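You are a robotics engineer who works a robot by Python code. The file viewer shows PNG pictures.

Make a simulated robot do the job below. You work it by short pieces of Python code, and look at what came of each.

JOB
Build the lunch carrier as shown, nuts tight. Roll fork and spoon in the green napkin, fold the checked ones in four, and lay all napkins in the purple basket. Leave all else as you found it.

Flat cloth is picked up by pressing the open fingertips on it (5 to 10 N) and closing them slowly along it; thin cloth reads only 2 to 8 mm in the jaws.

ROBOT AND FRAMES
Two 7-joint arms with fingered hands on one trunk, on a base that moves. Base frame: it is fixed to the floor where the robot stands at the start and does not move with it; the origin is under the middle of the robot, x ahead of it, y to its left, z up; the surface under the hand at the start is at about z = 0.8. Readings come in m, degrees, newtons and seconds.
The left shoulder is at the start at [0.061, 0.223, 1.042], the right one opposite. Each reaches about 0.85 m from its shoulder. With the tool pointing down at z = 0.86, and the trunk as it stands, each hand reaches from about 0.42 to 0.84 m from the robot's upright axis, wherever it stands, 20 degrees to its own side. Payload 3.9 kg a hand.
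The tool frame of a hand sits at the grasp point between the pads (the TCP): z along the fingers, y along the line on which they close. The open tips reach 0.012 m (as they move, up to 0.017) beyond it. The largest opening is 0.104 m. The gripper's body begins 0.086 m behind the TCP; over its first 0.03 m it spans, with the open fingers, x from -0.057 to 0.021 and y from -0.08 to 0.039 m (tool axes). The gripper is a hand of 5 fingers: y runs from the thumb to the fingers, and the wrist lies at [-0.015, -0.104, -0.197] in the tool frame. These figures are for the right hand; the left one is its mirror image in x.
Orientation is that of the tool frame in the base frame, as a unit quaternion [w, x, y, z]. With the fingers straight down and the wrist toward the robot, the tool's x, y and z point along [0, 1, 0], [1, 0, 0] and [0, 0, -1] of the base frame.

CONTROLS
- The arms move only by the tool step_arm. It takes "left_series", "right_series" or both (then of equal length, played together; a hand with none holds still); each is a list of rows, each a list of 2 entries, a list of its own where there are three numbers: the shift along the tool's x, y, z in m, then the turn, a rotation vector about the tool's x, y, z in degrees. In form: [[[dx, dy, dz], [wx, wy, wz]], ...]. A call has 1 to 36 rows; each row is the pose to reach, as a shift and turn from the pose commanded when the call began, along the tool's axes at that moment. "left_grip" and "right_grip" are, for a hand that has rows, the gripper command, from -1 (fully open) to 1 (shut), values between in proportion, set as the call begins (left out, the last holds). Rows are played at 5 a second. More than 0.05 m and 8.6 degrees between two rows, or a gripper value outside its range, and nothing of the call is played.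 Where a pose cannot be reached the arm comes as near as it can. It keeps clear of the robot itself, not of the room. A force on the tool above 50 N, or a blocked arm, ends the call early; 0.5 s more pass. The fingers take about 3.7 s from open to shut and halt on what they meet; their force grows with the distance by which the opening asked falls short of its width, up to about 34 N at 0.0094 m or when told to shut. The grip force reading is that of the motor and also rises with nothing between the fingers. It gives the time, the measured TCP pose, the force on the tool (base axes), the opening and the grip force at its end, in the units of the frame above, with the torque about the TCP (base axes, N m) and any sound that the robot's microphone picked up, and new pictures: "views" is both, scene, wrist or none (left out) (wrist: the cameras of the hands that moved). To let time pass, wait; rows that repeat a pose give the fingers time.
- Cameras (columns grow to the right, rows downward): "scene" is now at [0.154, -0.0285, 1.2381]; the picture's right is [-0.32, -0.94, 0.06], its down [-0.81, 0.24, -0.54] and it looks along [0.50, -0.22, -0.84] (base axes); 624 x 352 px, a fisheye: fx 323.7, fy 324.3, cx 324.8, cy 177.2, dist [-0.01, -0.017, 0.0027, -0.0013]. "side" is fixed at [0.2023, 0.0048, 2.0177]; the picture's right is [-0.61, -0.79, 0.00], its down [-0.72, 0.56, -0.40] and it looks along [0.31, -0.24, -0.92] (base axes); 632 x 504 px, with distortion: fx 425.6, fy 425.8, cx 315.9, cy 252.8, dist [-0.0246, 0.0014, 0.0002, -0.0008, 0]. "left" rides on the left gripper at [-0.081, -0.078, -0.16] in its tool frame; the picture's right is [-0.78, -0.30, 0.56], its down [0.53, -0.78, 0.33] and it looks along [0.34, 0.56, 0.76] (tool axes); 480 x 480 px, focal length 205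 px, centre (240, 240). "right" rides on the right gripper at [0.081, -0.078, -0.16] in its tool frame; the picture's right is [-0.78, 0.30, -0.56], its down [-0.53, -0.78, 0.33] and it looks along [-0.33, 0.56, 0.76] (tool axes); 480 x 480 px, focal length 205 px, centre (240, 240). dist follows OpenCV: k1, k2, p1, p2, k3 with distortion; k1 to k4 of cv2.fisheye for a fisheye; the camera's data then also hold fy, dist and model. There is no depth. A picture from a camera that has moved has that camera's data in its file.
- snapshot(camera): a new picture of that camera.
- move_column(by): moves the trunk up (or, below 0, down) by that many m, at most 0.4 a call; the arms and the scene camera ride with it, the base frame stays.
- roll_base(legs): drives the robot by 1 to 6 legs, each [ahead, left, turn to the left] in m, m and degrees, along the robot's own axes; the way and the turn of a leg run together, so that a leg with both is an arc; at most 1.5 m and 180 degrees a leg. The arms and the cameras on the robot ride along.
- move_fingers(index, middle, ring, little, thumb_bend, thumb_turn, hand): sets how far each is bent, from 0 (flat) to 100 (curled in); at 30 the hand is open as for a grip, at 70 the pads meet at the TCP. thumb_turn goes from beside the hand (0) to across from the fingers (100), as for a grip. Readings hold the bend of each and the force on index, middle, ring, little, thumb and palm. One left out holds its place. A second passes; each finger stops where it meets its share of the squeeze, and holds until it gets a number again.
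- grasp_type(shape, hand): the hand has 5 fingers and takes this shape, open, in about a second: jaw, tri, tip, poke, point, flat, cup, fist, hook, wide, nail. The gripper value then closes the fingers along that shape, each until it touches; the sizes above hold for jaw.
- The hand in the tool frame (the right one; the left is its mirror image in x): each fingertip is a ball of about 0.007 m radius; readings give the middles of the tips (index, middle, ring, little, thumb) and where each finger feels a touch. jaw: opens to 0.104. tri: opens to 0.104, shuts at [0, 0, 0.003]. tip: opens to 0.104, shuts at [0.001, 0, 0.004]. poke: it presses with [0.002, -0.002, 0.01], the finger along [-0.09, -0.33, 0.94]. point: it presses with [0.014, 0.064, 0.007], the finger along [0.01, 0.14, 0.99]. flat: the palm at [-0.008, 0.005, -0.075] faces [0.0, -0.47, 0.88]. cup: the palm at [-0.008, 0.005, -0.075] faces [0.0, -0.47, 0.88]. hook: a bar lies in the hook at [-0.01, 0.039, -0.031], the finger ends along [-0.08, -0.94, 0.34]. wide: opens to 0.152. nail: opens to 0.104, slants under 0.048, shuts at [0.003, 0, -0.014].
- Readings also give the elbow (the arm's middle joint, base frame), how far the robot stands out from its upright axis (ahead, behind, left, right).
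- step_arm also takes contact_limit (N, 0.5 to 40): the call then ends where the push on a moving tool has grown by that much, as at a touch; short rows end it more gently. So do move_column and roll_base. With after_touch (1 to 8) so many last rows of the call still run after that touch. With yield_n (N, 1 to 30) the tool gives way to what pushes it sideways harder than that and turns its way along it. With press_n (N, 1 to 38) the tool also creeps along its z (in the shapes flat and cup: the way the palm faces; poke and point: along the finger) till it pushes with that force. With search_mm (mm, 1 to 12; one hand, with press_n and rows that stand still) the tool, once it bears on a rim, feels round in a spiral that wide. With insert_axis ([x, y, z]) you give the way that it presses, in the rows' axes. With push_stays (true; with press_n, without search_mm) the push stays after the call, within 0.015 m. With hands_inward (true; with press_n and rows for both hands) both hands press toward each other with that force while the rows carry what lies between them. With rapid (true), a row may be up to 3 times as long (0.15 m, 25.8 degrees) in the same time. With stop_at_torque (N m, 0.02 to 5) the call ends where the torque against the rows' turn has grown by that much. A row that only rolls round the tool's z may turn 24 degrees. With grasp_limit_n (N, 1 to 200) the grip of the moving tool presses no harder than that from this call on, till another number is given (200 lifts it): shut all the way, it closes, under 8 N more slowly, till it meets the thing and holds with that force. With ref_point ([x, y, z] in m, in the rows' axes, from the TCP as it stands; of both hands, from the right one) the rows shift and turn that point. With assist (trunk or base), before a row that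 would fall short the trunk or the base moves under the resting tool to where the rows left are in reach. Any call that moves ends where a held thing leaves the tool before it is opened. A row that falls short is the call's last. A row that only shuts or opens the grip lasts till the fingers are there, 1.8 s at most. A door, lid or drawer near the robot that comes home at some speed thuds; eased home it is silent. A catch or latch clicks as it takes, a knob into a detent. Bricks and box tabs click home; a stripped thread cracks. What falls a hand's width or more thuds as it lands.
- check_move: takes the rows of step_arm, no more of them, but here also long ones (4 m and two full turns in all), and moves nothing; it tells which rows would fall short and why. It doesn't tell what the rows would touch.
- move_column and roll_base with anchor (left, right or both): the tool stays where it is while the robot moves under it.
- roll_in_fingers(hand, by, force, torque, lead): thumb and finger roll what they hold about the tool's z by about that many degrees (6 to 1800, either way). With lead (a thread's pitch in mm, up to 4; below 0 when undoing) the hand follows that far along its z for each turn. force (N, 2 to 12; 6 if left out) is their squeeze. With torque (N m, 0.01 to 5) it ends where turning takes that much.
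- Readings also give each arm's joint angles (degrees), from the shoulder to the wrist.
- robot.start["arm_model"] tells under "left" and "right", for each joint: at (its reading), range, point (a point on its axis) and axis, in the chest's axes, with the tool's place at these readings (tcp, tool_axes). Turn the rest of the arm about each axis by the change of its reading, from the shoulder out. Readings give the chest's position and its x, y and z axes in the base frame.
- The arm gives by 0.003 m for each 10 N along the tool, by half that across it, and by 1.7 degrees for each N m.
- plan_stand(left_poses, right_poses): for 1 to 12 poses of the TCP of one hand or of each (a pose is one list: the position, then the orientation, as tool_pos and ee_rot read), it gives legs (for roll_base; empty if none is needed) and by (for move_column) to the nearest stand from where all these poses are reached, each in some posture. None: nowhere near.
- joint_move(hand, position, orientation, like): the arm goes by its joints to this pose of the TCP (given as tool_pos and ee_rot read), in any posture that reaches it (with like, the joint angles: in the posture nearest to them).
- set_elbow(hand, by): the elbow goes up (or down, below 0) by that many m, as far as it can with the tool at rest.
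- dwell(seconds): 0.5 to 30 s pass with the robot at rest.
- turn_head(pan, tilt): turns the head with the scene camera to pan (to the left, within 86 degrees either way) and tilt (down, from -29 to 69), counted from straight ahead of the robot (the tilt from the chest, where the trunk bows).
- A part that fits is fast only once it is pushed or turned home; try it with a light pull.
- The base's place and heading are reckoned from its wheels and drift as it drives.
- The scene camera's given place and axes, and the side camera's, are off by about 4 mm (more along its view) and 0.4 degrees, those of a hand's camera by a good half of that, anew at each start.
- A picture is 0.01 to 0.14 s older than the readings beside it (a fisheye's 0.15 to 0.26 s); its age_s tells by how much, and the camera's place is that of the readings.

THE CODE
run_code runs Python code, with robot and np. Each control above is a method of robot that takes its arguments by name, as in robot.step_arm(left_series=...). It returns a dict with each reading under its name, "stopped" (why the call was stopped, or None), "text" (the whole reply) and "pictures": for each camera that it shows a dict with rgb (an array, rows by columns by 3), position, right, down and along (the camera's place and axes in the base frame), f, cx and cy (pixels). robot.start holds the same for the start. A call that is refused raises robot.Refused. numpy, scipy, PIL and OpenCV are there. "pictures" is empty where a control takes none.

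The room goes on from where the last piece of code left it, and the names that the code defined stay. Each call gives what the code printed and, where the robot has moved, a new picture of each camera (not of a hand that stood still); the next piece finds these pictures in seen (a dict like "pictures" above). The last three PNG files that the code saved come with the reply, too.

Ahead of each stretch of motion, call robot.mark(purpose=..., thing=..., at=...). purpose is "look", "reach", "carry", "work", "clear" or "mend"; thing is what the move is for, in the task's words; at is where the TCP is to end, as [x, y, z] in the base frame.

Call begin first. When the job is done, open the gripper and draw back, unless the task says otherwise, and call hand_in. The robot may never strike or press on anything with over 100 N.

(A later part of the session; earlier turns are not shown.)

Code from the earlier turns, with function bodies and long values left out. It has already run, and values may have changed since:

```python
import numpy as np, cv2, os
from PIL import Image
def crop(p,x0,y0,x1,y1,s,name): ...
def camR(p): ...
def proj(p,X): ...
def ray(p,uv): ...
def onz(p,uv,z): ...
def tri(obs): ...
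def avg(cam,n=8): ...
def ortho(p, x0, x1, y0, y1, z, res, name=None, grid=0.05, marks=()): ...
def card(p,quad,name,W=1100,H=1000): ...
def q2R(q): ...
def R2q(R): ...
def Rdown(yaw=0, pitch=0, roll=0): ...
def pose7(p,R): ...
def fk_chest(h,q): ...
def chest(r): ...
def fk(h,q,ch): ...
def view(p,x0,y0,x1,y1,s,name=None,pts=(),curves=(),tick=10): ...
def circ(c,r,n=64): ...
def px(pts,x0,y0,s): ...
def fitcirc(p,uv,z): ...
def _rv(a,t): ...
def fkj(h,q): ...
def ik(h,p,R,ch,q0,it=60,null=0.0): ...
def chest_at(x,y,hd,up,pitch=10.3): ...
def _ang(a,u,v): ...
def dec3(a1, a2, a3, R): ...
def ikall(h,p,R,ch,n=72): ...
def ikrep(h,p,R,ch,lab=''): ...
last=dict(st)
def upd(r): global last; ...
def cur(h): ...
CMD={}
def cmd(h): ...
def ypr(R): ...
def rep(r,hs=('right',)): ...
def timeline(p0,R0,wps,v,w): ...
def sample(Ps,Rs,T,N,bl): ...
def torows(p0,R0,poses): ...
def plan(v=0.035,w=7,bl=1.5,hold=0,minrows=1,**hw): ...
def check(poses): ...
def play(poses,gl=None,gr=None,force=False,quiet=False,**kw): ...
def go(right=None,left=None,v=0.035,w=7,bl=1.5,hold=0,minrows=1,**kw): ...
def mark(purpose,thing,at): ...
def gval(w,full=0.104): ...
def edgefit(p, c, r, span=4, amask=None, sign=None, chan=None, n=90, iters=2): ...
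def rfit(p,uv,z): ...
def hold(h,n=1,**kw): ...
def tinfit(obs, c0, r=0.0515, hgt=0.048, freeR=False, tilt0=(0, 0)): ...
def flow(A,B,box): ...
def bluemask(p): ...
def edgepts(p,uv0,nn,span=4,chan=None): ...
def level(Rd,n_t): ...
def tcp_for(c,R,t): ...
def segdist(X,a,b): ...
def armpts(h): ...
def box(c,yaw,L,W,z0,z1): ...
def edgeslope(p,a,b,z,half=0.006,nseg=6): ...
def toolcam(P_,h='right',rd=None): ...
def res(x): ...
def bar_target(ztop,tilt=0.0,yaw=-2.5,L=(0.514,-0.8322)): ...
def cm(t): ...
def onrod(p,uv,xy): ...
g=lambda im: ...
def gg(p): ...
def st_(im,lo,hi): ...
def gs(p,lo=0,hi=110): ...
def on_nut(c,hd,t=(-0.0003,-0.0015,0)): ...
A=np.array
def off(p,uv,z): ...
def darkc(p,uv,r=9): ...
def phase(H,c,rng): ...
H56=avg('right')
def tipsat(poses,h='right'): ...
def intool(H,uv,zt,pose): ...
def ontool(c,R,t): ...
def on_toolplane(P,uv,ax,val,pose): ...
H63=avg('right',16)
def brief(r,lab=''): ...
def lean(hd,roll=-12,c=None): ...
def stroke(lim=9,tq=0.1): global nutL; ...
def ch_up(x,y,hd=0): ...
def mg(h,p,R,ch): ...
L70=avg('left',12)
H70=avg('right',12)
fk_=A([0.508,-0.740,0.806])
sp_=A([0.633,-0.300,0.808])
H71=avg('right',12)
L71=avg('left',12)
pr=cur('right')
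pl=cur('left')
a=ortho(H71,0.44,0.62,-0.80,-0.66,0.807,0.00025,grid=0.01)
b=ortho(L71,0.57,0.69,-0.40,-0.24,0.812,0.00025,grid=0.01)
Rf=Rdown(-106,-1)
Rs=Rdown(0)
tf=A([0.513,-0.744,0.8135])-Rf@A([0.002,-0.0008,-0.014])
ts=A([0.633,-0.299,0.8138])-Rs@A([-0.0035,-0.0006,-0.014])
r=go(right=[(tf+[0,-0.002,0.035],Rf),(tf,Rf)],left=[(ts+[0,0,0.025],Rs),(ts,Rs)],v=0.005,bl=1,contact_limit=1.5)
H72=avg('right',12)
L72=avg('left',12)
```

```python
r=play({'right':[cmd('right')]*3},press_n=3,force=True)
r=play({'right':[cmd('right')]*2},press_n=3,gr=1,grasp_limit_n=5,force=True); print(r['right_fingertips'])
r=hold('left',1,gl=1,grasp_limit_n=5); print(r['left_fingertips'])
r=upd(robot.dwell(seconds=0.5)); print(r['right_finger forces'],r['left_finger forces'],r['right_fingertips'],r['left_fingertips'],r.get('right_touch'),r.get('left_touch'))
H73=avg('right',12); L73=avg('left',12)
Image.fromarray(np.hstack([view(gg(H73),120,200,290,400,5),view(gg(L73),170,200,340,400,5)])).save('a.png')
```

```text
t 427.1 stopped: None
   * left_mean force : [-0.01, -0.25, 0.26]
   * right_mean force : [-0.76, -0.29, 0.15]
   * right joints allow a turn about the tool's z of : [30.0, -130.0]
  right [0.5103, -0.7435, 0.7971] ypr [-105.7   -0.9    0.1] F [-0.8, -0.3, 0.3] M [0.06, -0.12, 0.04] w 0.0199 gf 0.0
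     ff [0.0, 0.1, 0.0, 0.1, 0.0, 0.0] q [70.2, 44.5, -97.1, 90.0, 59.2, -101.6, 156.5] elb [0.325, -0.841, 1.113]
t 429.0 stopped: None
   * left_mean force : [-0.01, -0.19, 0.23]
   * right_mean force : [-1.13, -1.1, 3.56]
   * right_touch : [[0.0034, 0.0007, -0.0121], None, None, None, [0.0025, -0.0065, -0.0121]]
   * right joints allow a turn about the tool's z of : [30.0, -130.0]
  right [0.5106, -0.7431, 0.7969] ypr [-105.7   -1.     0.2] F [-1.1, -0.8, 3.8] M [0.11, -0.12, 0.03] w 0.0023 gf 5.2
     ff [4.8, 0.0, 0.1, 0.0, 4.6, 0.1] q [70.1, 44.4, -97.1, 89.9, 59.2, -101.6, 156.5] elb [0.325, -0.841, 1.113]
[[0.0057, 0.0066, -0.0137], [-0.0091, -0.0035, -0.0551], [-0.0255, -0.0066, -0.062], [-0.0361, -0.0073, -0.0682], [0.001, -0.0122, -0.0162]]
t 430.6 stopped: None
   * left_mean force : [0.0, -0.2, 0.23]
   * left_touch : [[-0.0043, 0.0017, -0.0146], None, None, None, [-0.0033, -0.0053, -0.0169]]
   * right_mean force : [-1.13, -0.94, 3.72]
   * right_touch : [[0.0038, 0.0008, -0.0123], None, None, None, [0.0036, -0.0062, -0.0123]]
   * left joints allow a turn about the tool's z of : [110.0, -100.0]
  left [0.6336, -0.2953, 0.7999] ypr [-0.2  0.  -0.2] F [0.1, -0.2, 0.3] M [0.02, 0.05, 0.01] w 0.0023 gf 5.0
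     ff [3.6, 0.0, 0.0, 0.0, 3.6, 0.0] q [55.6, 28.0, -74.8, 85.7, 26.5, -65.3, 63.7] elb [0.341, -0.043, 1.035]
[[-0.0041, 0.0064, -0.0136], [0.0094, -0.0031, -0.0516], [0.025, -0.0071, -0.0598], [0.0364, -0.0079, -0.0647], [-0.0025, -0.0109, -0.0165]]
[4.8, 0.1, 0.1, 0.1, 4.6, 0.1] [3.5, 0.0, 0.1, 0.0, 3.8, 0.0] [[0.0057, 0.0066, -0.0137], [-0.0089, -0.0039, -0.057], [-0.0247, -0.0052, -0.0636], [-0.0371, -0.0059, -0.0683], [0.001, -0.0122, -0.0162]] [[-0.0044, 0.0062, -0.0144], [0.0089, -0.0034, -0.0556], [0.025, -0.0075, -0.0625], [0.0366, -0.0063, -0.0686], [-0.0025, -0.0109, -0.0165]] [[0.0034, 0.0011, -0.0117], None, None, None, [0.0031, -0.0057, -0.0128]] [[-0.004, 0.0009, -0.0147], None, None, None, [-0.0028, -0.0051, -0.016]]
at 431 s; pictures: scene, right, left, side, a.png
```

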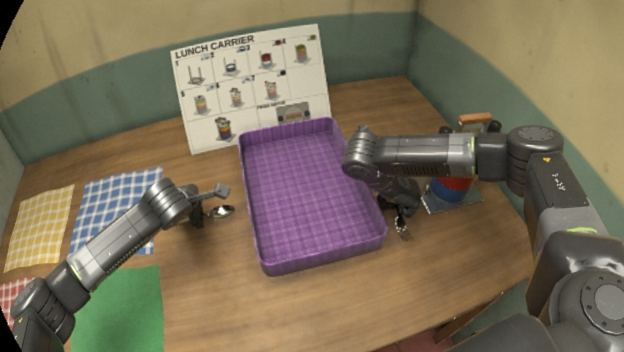

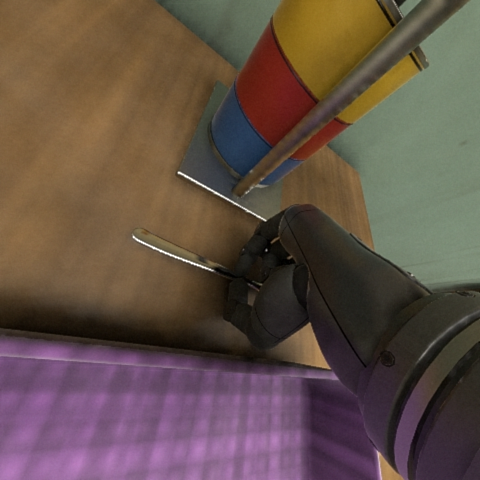

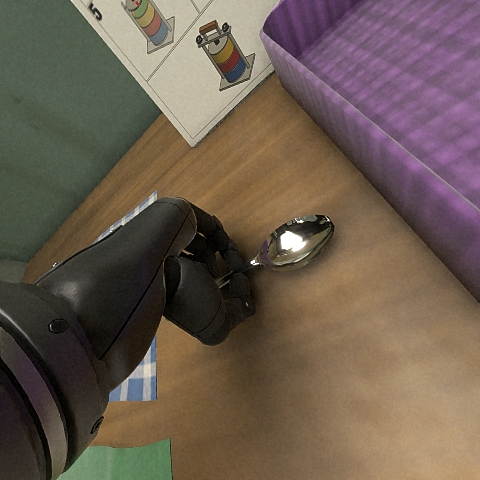

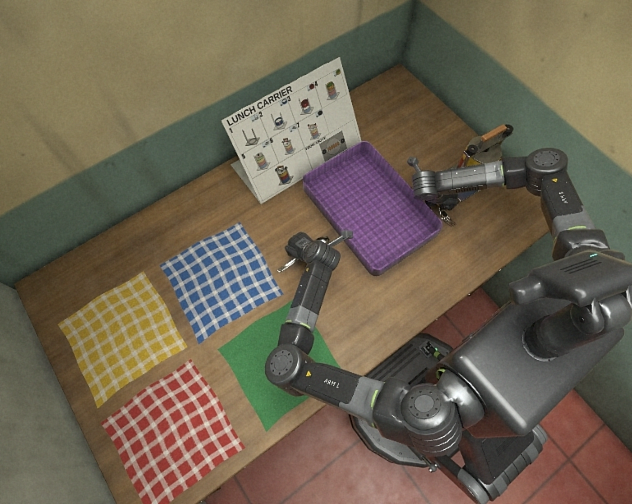

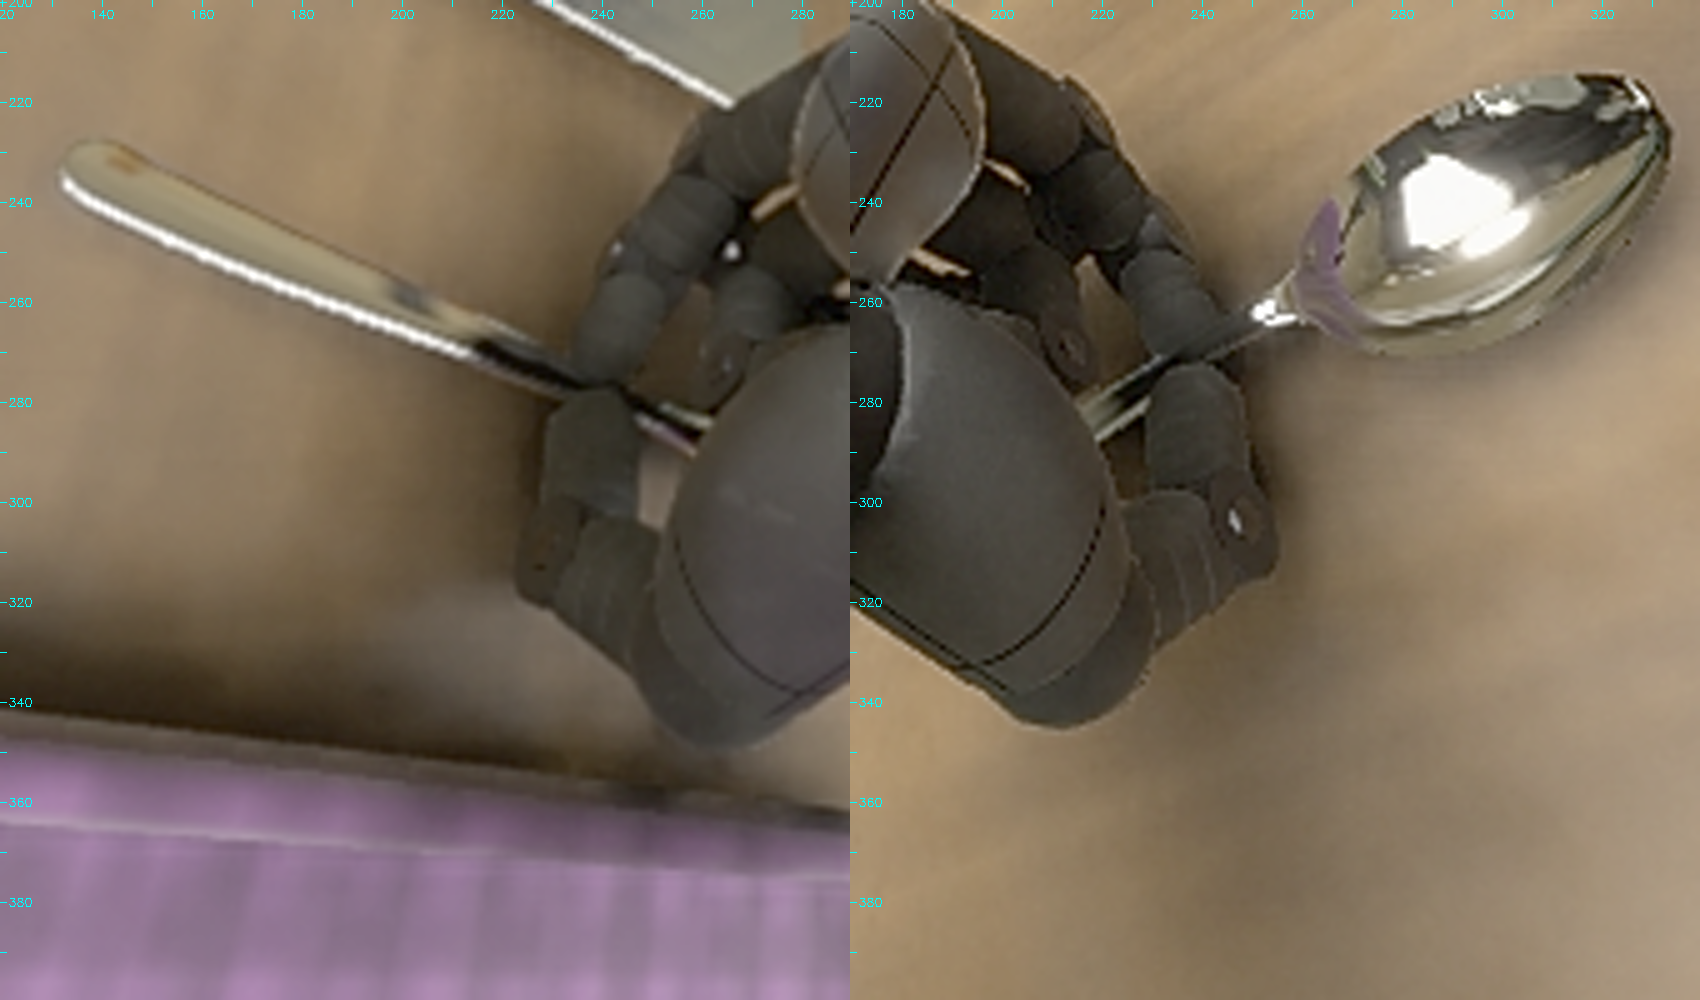

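```python
CMD.pop('right',None)
(pr_,Rr_),(pl_,Rl_)=cmd('right'),cmd('left')
mark('carry','fork and spoon',[0.345,-0.045,0.83])
dz=[0.003,0.008,0.015,0.023,0.03]
r=play({'right':[(pr_+[0,-d*0.15,d],Rr_) for d in dz],'left':[(pl_+[0,0,d],Rl_) for d in dz]})
H74=avg('right',12); L74=avg('left',12)
Image.fromarray(np.hstack([view(gg(H74),120,200,290,400,5),view(gg(L74),170,200,340,400,5)])).save('a.png')
```

```text
t 432.5 stopped: None
   * left_touch : [[-0.0038, 0.0013, -0.0167], None, None, None, [-0.0036, -0.0051, -0.0163]]
   * right_touch : [[0.0023, 0.0003, -0.0087], None, None, None, [0.0038, -0.0068, -0.0103]]
   * left joints allow a turn about the tool's z of : [120.0, -110.0]
   * right joints allow a turn about the tool's z of : [30.0, -130.0]
  right [0.5099, -0.7476, 0.8256] ypr [-105.7   -0.9    0.1] F [-0.1, -0.5, -0.4] M [0.05, -0.03, -0.02] w 0.0004 gf 4.8
     ff [9.3, 0.0, 0.0, 0.1, 5.2, 0.0] q [72.3, 46.6, -95.6, 93.2, 60.4, -104.7, 155.8] elb [0.321, -0.85, 1.125]
  left [0.6335, -0.2957, 0.8299] ypr [-0.2  0.  -0.2] F [0.0, -0.3, -0.5] M [0.03, 0.01, 0.0] w 0.0023 gf 4.8
     ff [3.5, 0.0, 0.0, 0.0, 3.5, 0.0] q [58.5, 29.2, -74.7, 89.2, 29.2, -68.6, 63.7] elb [0.347, -0.037, 1.049]
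at 433 s; pictures: scene, right, left, side, a.png
```

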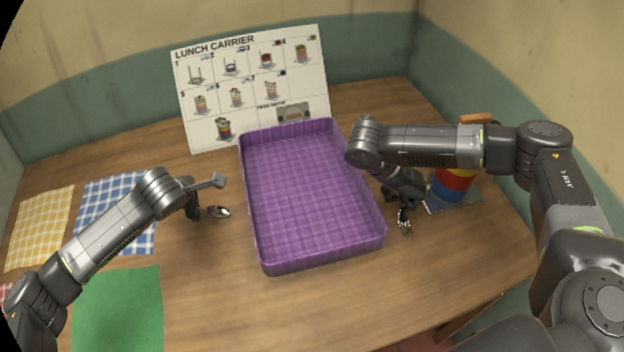

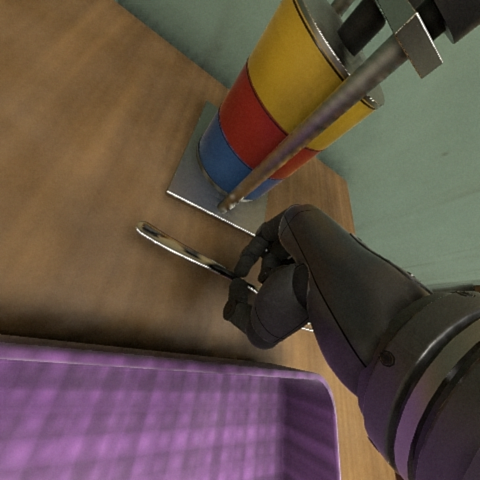

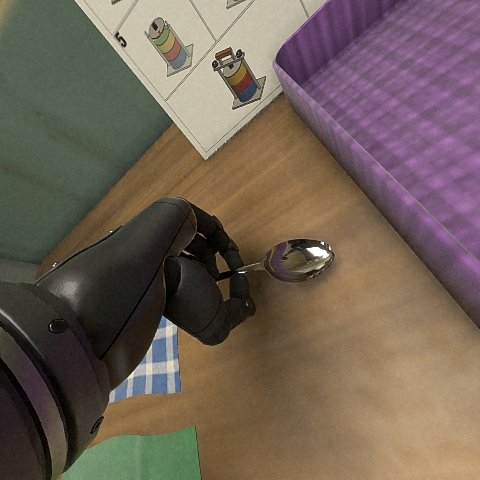

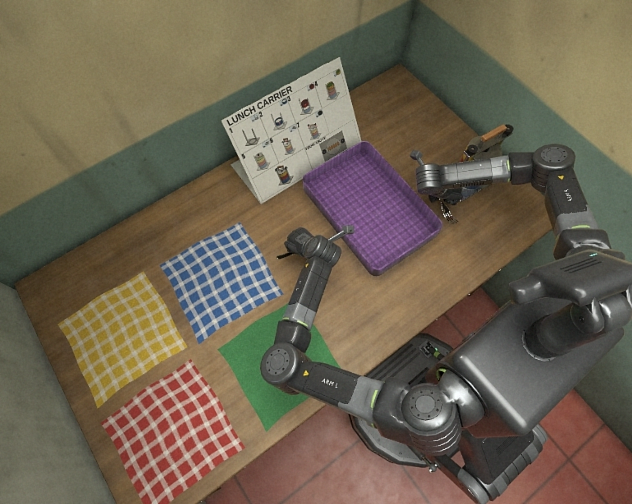

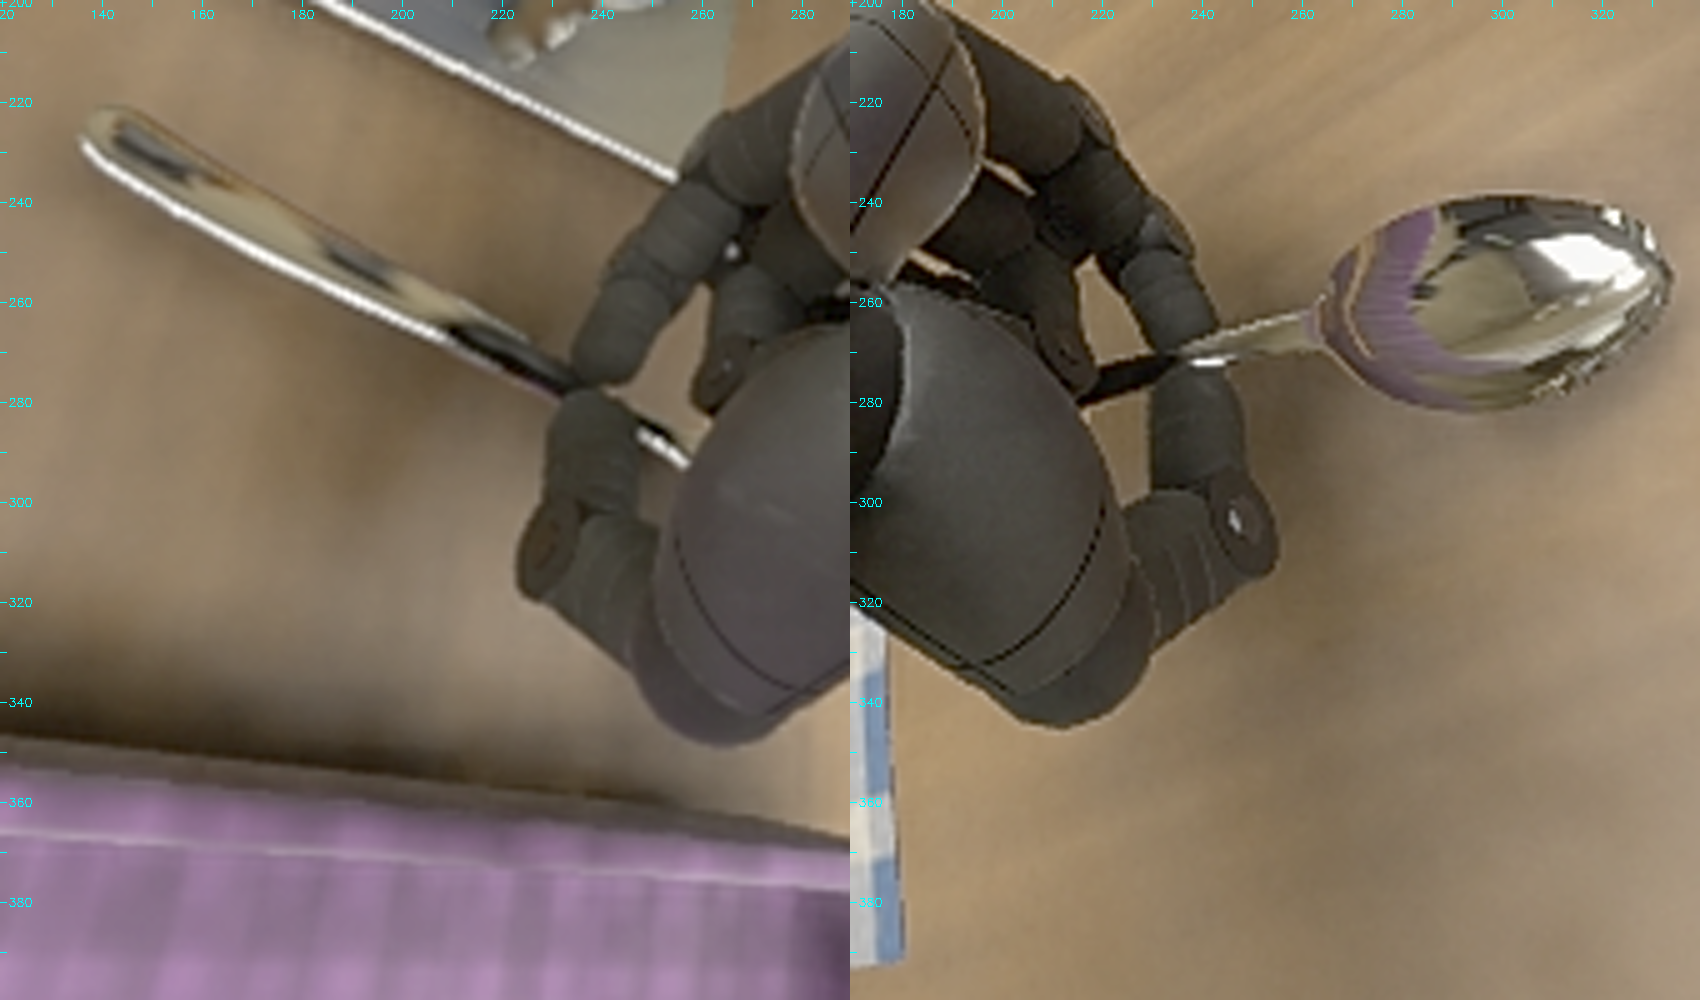

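```python
print(last['right_fingertips'],last['left_fingertips'])
C74=avg('scene',8); D74=avg('side',8)
Image.fromarray(np.hstack([view(gg(C74),370,170,440,250,9),view(gg(C74),160,170,250,250,9)])).save('a.png')
Image.fromarray(np.hstack([view(gs(H74,0,100),210,250,270,310,12),view(gs(H73,0,100),210,250,270,310,12)])).save('b.png')
pr=cur('right')
o=pr[1].T@(A(H74['position'])-pr[0]); d=pr[1].T@ray(H74,A([137.5,224.5])); c=A([0.003,-0.003,-0.0095])
ts_=np.linspace(0.1,0.25,301); e=np.linalg.norm(o+ts_[:,None]*d-c,axis=1)
for i in np.where(np.diff(np.sign(e-0.091))!=0)[0]: print('handle end in tool',o+ts_[i]*d)
print(e.min())
```

```text
[[0.0044, 0.0052, -0.0134], [-0.0089, -0.0039, -0.057], [-0.0249, -0.0051, -0.0634], [-0.0371, -0.0059, -0.0683], [0.0019, -0.0105, -0.0151]] [[-0.0044, 0.0062, -0.0144], [0.0089, -0.0035, -0.0577], [0.0254, -0.0046, -0.0647], [0.037, -0.006, -0.07], [-0.0025, -0.0109, -0.0165]]
0.09108643707138633
at 433 s; pictures: a.png, b.png
```

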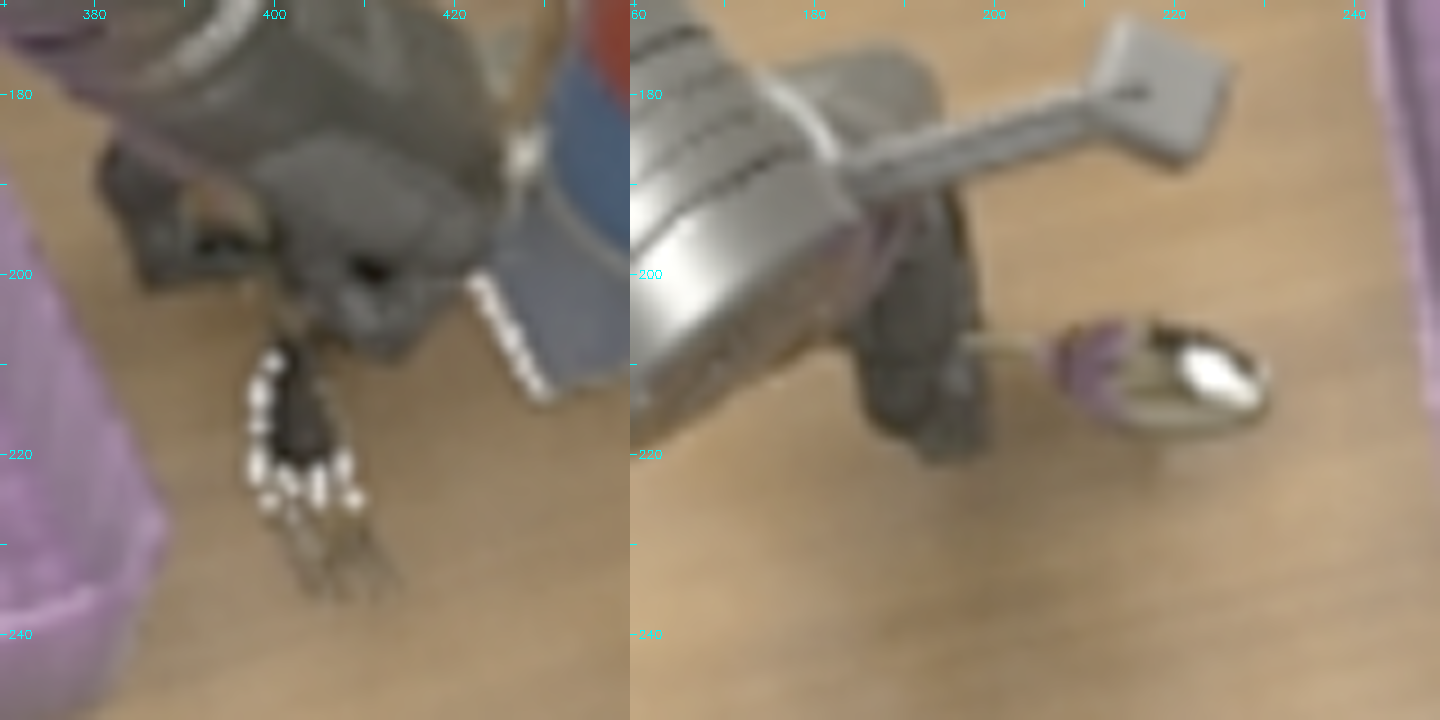

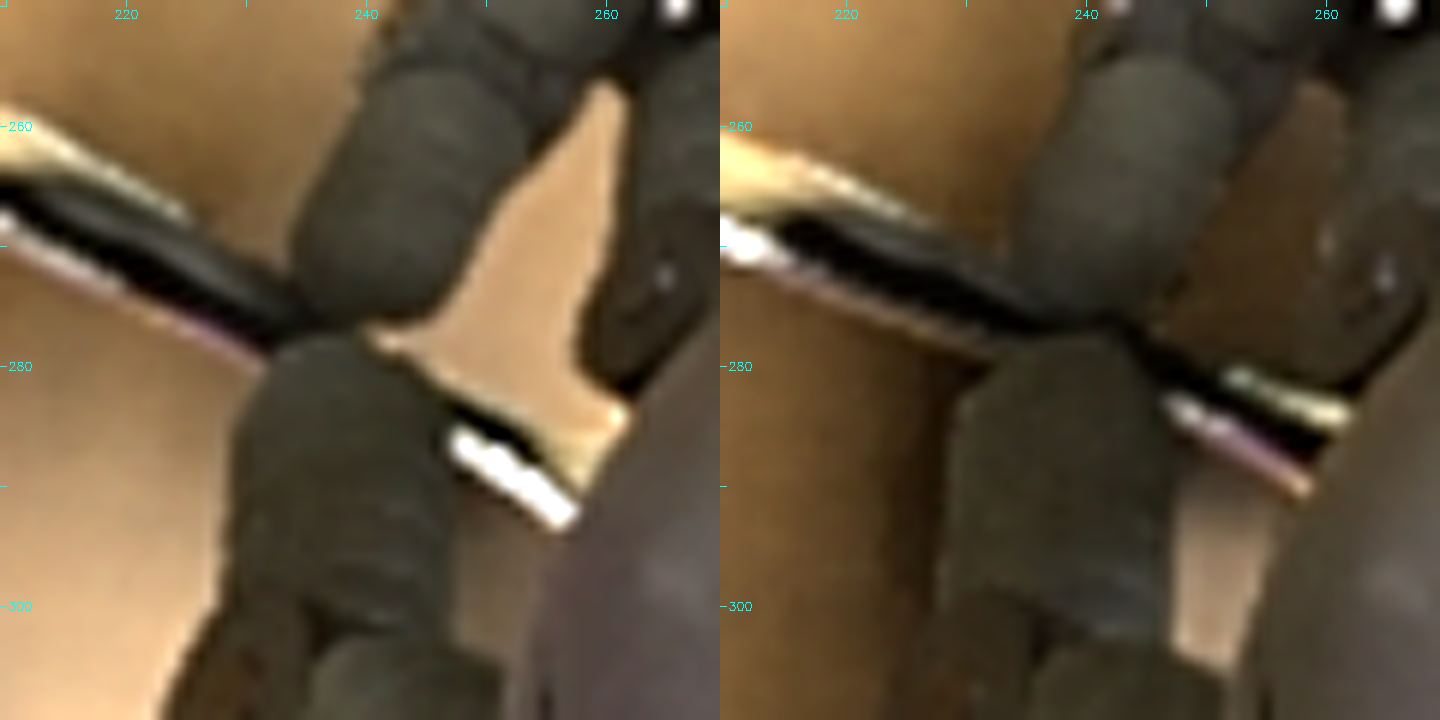

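```python
ims=[ortho(P,0.24,0.60,-0.22,0.14,0.803,0.0006,grid=0.02) for P in (L70,H56)]
Image.fromarray(np.hstack(ims)).save('a.png')
for bx in (0.0,-0.03,-0.06,-0.09):
    ch=ch_up(bx,-0.115); print(bx)
    print('  lay L',mg('left',A([0.377,-0.045,0.80]),Rdown(0),ch),'lay R',mg('right',A([0.377,-0.035,0.81]),Rdown(-6),ch))
    print('  flap L',[mg('left',A([0.30,0.065,0.812]),Rdown(hd),ch) for hd in (0,-15,-30)],'R',[mg('right',A([0.29,-0.135,0.812]),Rdown(hd),ch) for hd in (0,15,30)])
    for X in (0.36,0.40,0.44):
        print('   x',X,'R',[mg('right',A([X,-0.09,0.835]),Rdown(0,pt),ch) for pt in (30,0,-30,-60,-75,-90)],'L',[mg('left',A([X,0.02,0.835]),Rdown(0,pt),ch) for pt in (30,0,-30,-60,-75,-90)])
```

```text
0.0
  lay L 25 lay R 24
  flap L [6, 6, 9] R [17, 14, 14]
   x 0.36 R [16, 27, 36, 29, 20, -1] L [13, 13, 32, 35, 26, 13]
   x 0.4 R [20, 33, 35, 24, -1, -1] L [18, 20, 39, 31, 23, -1]
   x 0.44 R [29, 35, 33, 16, -1, -1] L [24, 28, 43, 31, 13, -1]
-0.03
  lay L 30 lay R 25
  flap L [10, 11, 13] R [20, 18, 18]
   x 0.36 R [19, 31, 35, 25, 13, -1] L [17, 18, 38, 33, 24, -1]
   x 0.4 R [28, 35, 34, 19, -1, -1] L [22, 26, 42, 33, 17, -1]
   x 0.44 R [33, 36, 31, -1, -1, -1] L [28, 34, 44, 28, -1, -1]
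-0.06
  lay L 35 lay R 26
  flap L [15, 16, 18] R [24, 22, 22]
   x 0.36 R [27, 35, 34, 21, -1, -1] L [21, 24, 41, 31, 19, -1]
   x 0.4 R [32, 36, 32, -1, -1, -1] L [27, 32, 45, 28, -1, -1]
   x 0.44 R [36, 36, 28, -1, -1, -1] L [33, 40, 44, -1, -1, -1]
-0.09
  lay L 41 lay R 26
  flap L [20, 21, 23] R [29, 27, 27]
   x 0.36 R [30, 35, 33, 12, -1, -1] L [25, 30, 45, 30, -1, -1]
   x 0.4 R [36, 36, 29, -1, -1, -1] L [31, 38, 44, 25, -1, -1]
   x 0.44 R [36, 34, 23, -1, -1, -1] L [38, 47, 43, -1, -1, -1]
at 433 s; pictures: a.png
```

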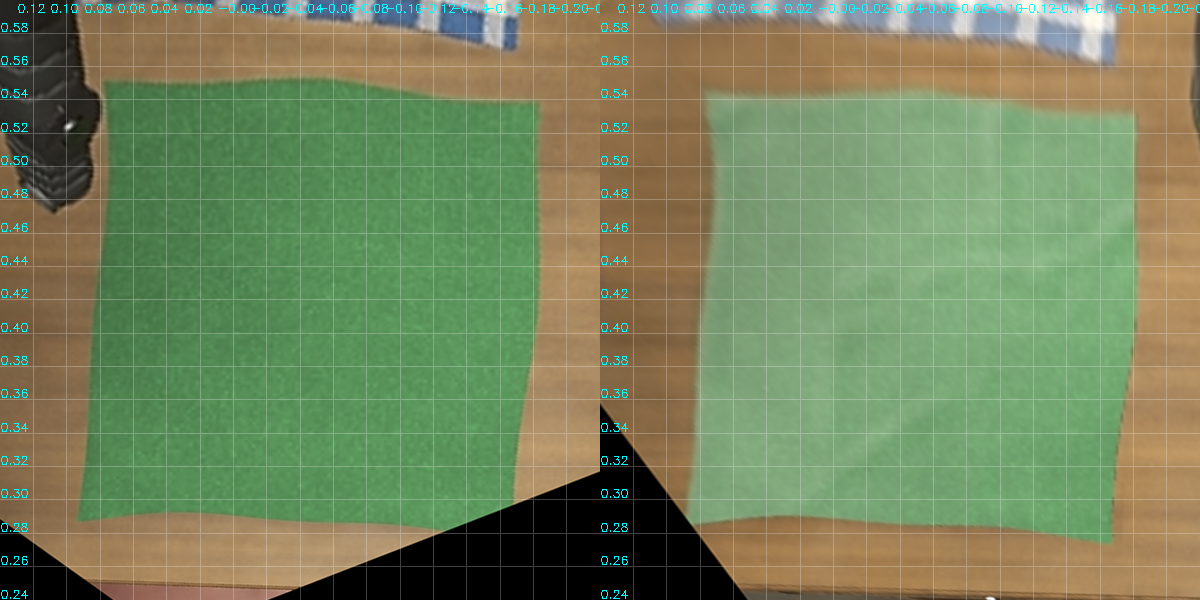

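```python
(pr_,Rr_),(pl_,Rl_)=cmd('right'),cmd('left')
r=go(right=[(pr_+[0,-0.004,0.075],Rr_),(A([0.50,-0.735,0.925]),Rdown(-92)),(A([0.49,-0.68,0.93]),Rdown(-55))],left=[(pl_+[-0.01,0,0.05],Rl_),(A([0.55,-0.297,0.895]),Rdown(-1.5)),(A([0.475,-0.297,0.895]),Rdown(-3))],v=0.018,w=5)
H75=avg('right',8); L75=avg('left',8)
Image.fromarray(np.hstack([view(gg(H75),120,180,290,400,4),view(gg(L75),170,180,340,400,4)])).save('a.png')
```

```text
t 436.2 stopped: None
   * left_touch : [None, [0.009, 0.0046, -0.0295], None, None, None]
   * right_touch : [[0.0009, -0.0002, -0.0087], None, None, None, [0.0035, -0.0072, -0.0104]]
   * left joints allow a turn about the tool's z of : [240.0, -90.0]
   * right joints allow a turn about the tool's z of : [50.0, -280.0]
  right [0.4899, -0.68, 0.9292] ypr [-54.8  -0.1   0.1] F [-0.5, -0.4, -0.6] M [0.06, -0.09, 0.04] w 0.0004 gf 4.5
     ff [9.3, 0.0, 0.0, 0.0, 5.3, 0.0] q [88.7, 53.6, -102.7, 124.1, 50.8, -101.1, 126.6] elb [0.304, -0.878, 1.19]
  left [0.4748, -0.297, 0.8962] ypr [-3.1  0.  -0.3] F [0.0, -0.3, -0.5] M [0.03, 0.01, 0.0] w 0.0 gf 2.9
     ff [0.0, 0.4, 0.1, 0.0, 0.0, 0.0] q [55.9, 40.8, -75.1, 128.4, 27.5, -90.1, 76.2] elb [0.311, 0.02, 1.058]
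at 436 s; pictures: scene, right, left, side, a.png
```

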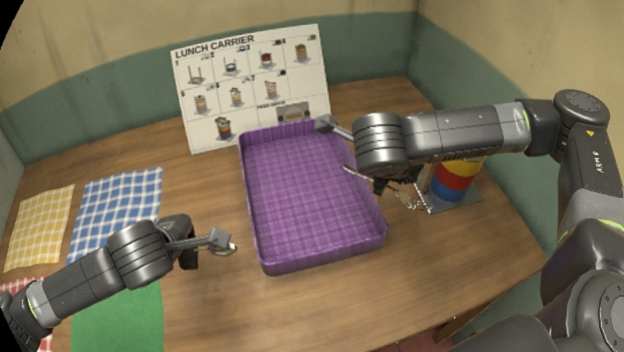

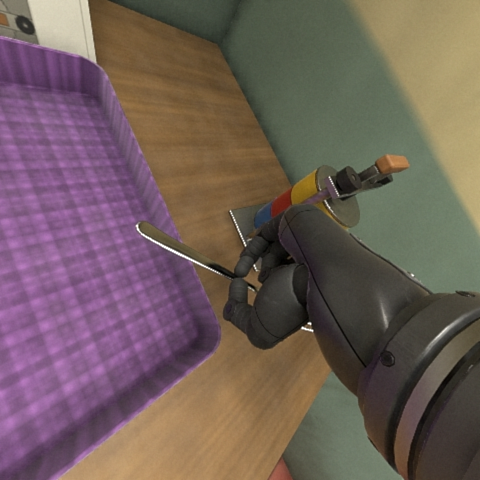

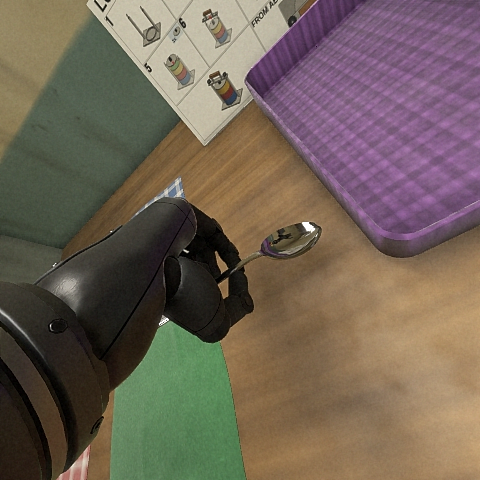

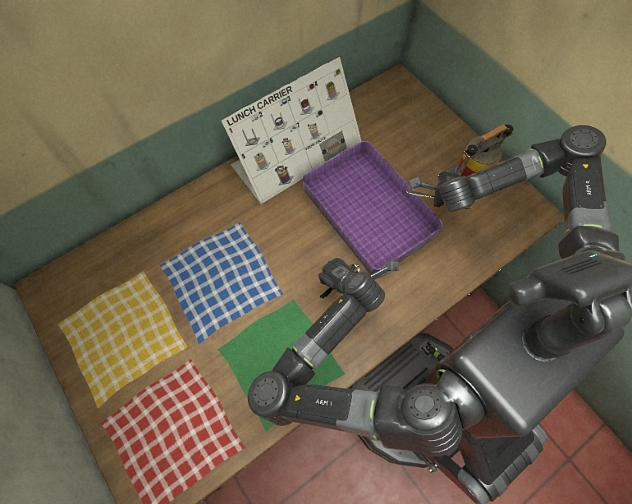

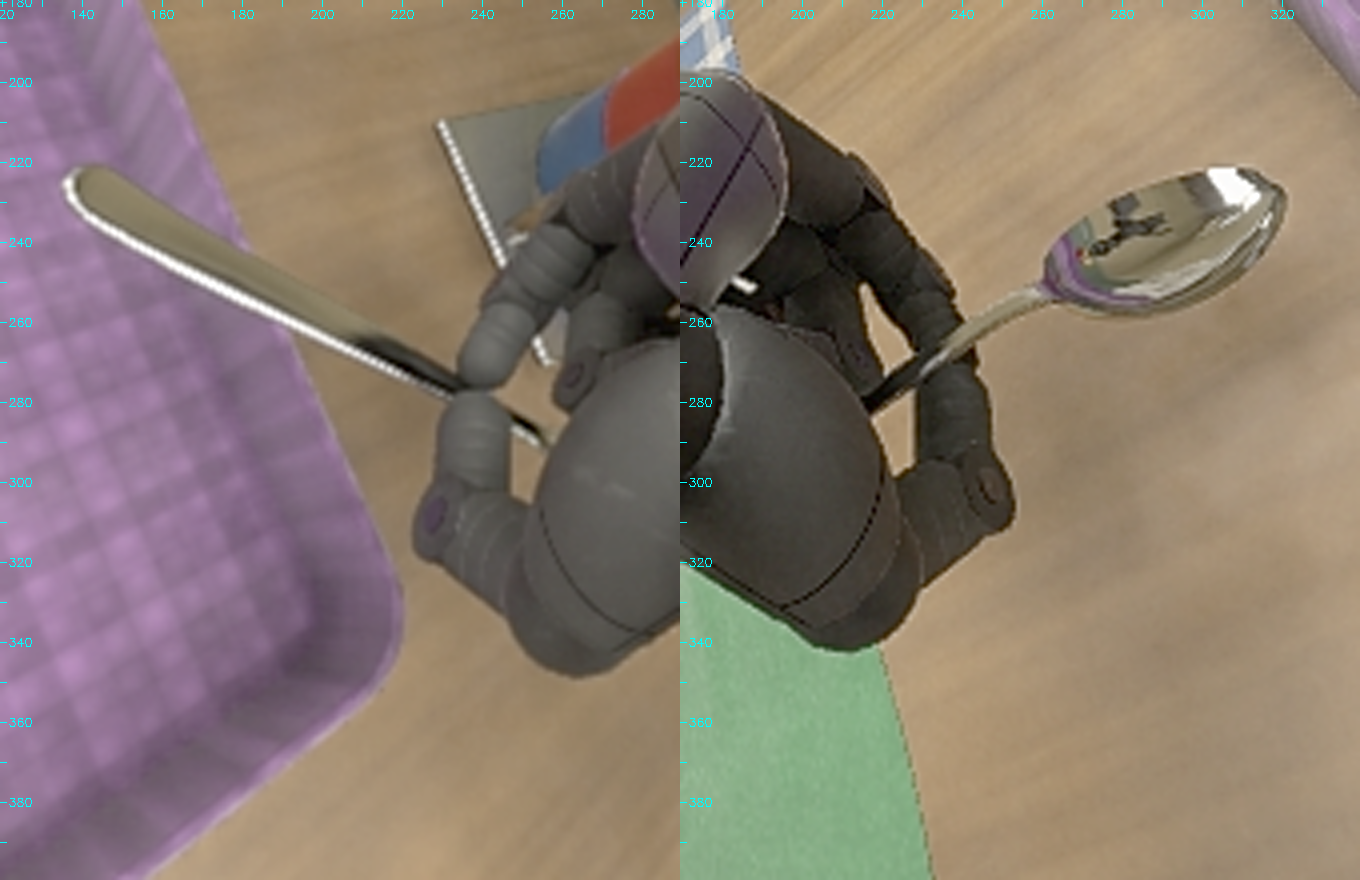

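```python
mark('carry','fork and spoon',[0.384,-0.026,0.896])
r=upd(robot.roll_base(legs=[[-0.09,0.271,0]])); CMD.clear(); rep(r,('right','left')); print(r['robot x, y, heading'])
L76=avg('left',12); H76=avg('right',8); C76=avg('scene',8); D76=avg('side',8)
view(gg(L76),170,180,340,400,4,'a.png');
```

```text
t 438.7 stopped: None
   * left_touch : [None, [0.0101, 0.0039, -0.029], None, None, None]
   * right_touch : [[0.0017, 0.0002, -0.0084], None, None, None, [0.0043, -0.0076, -0.0098]]
  right [0.3962, -0.4069, 0.9293] ypr [-55.   -0.1   0.1] F [-0.3, 0.0, -0.2] M [0.02, -0.05, 0.01] w 0.0004 gf 4.8
     ff [9.3, 0.0, 0.0, 0.0, 5.2, 0.0] q [88.7, 53.6, -102.7, 124.1, 50.8, -101.1, 126.6] elb [0.211, -0.605, 1.19]
  left [0.3822, -0.0236, 0.8959] ypr [-3.2  0.  -0.3] F [-0.1, -0.2, -0.4] M [0.02, 0.0, 0.0] w 0.0 gf 3.3
     ff [0.0, 0.5, 0.1, 0.1, 0.0, 0.0] q [55.9, 40.9, -75.1, 128.3, 27.6, -90.0, 76.1] elb [0.219, 0.293, 1.058]
[-0.0128, -0.1307, -0.3]
at 439 s; pictures: scene, right, left, side, a.png
```

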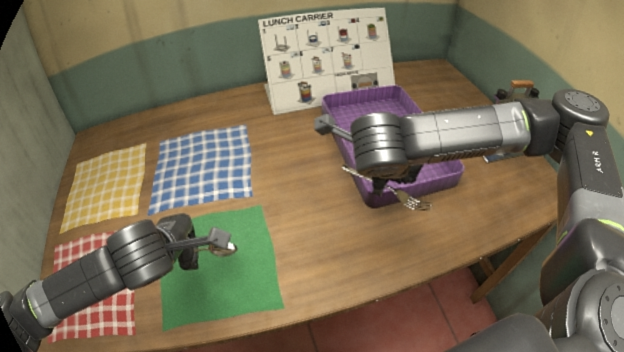

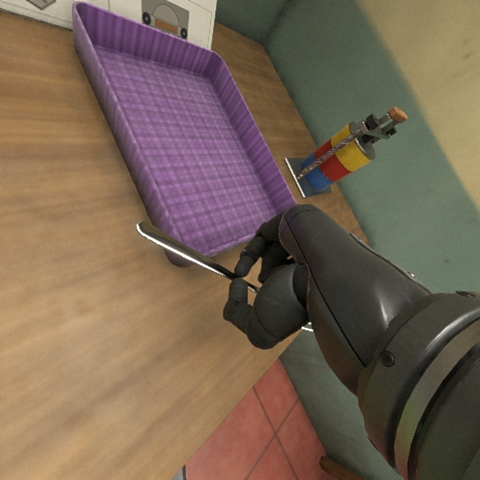

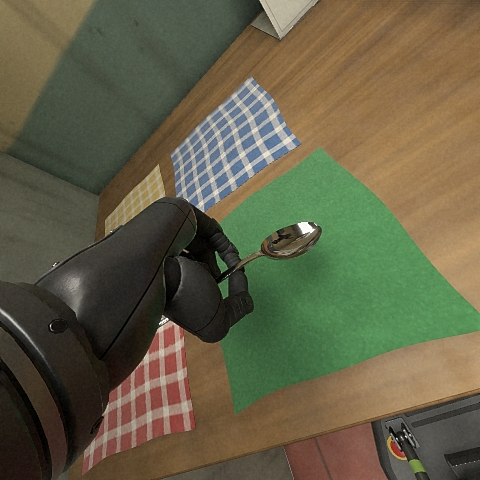

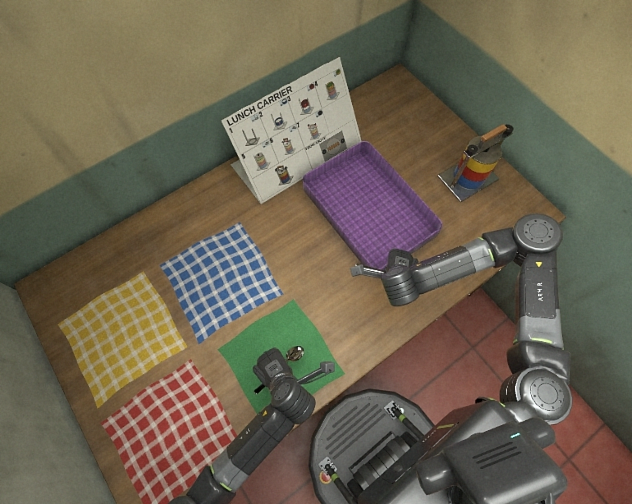

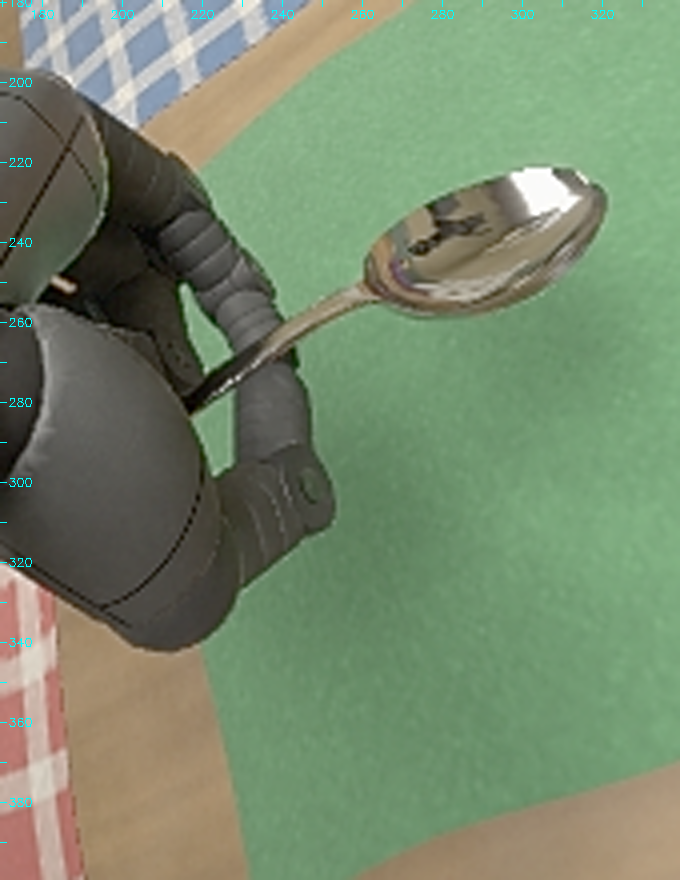

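```python
ims=[ortho(P,0.24,0.60,-0.22,0.14,0.803,0.0006,grid=0.02) for P in (L76,C76,D76)]
Image.fromarray(np.hstack(ims)).save('a.png')
Image.fromarray(np.hstack([view(gg(D76),235,325,325,415,9),view(gg(C76),165,200,255,290,9)])).save('b.png')
view(gg(C76),330,150,450,230,9,'c.png');
```

```text
at 439 s; pictures: a.png, b.png, c.png
```

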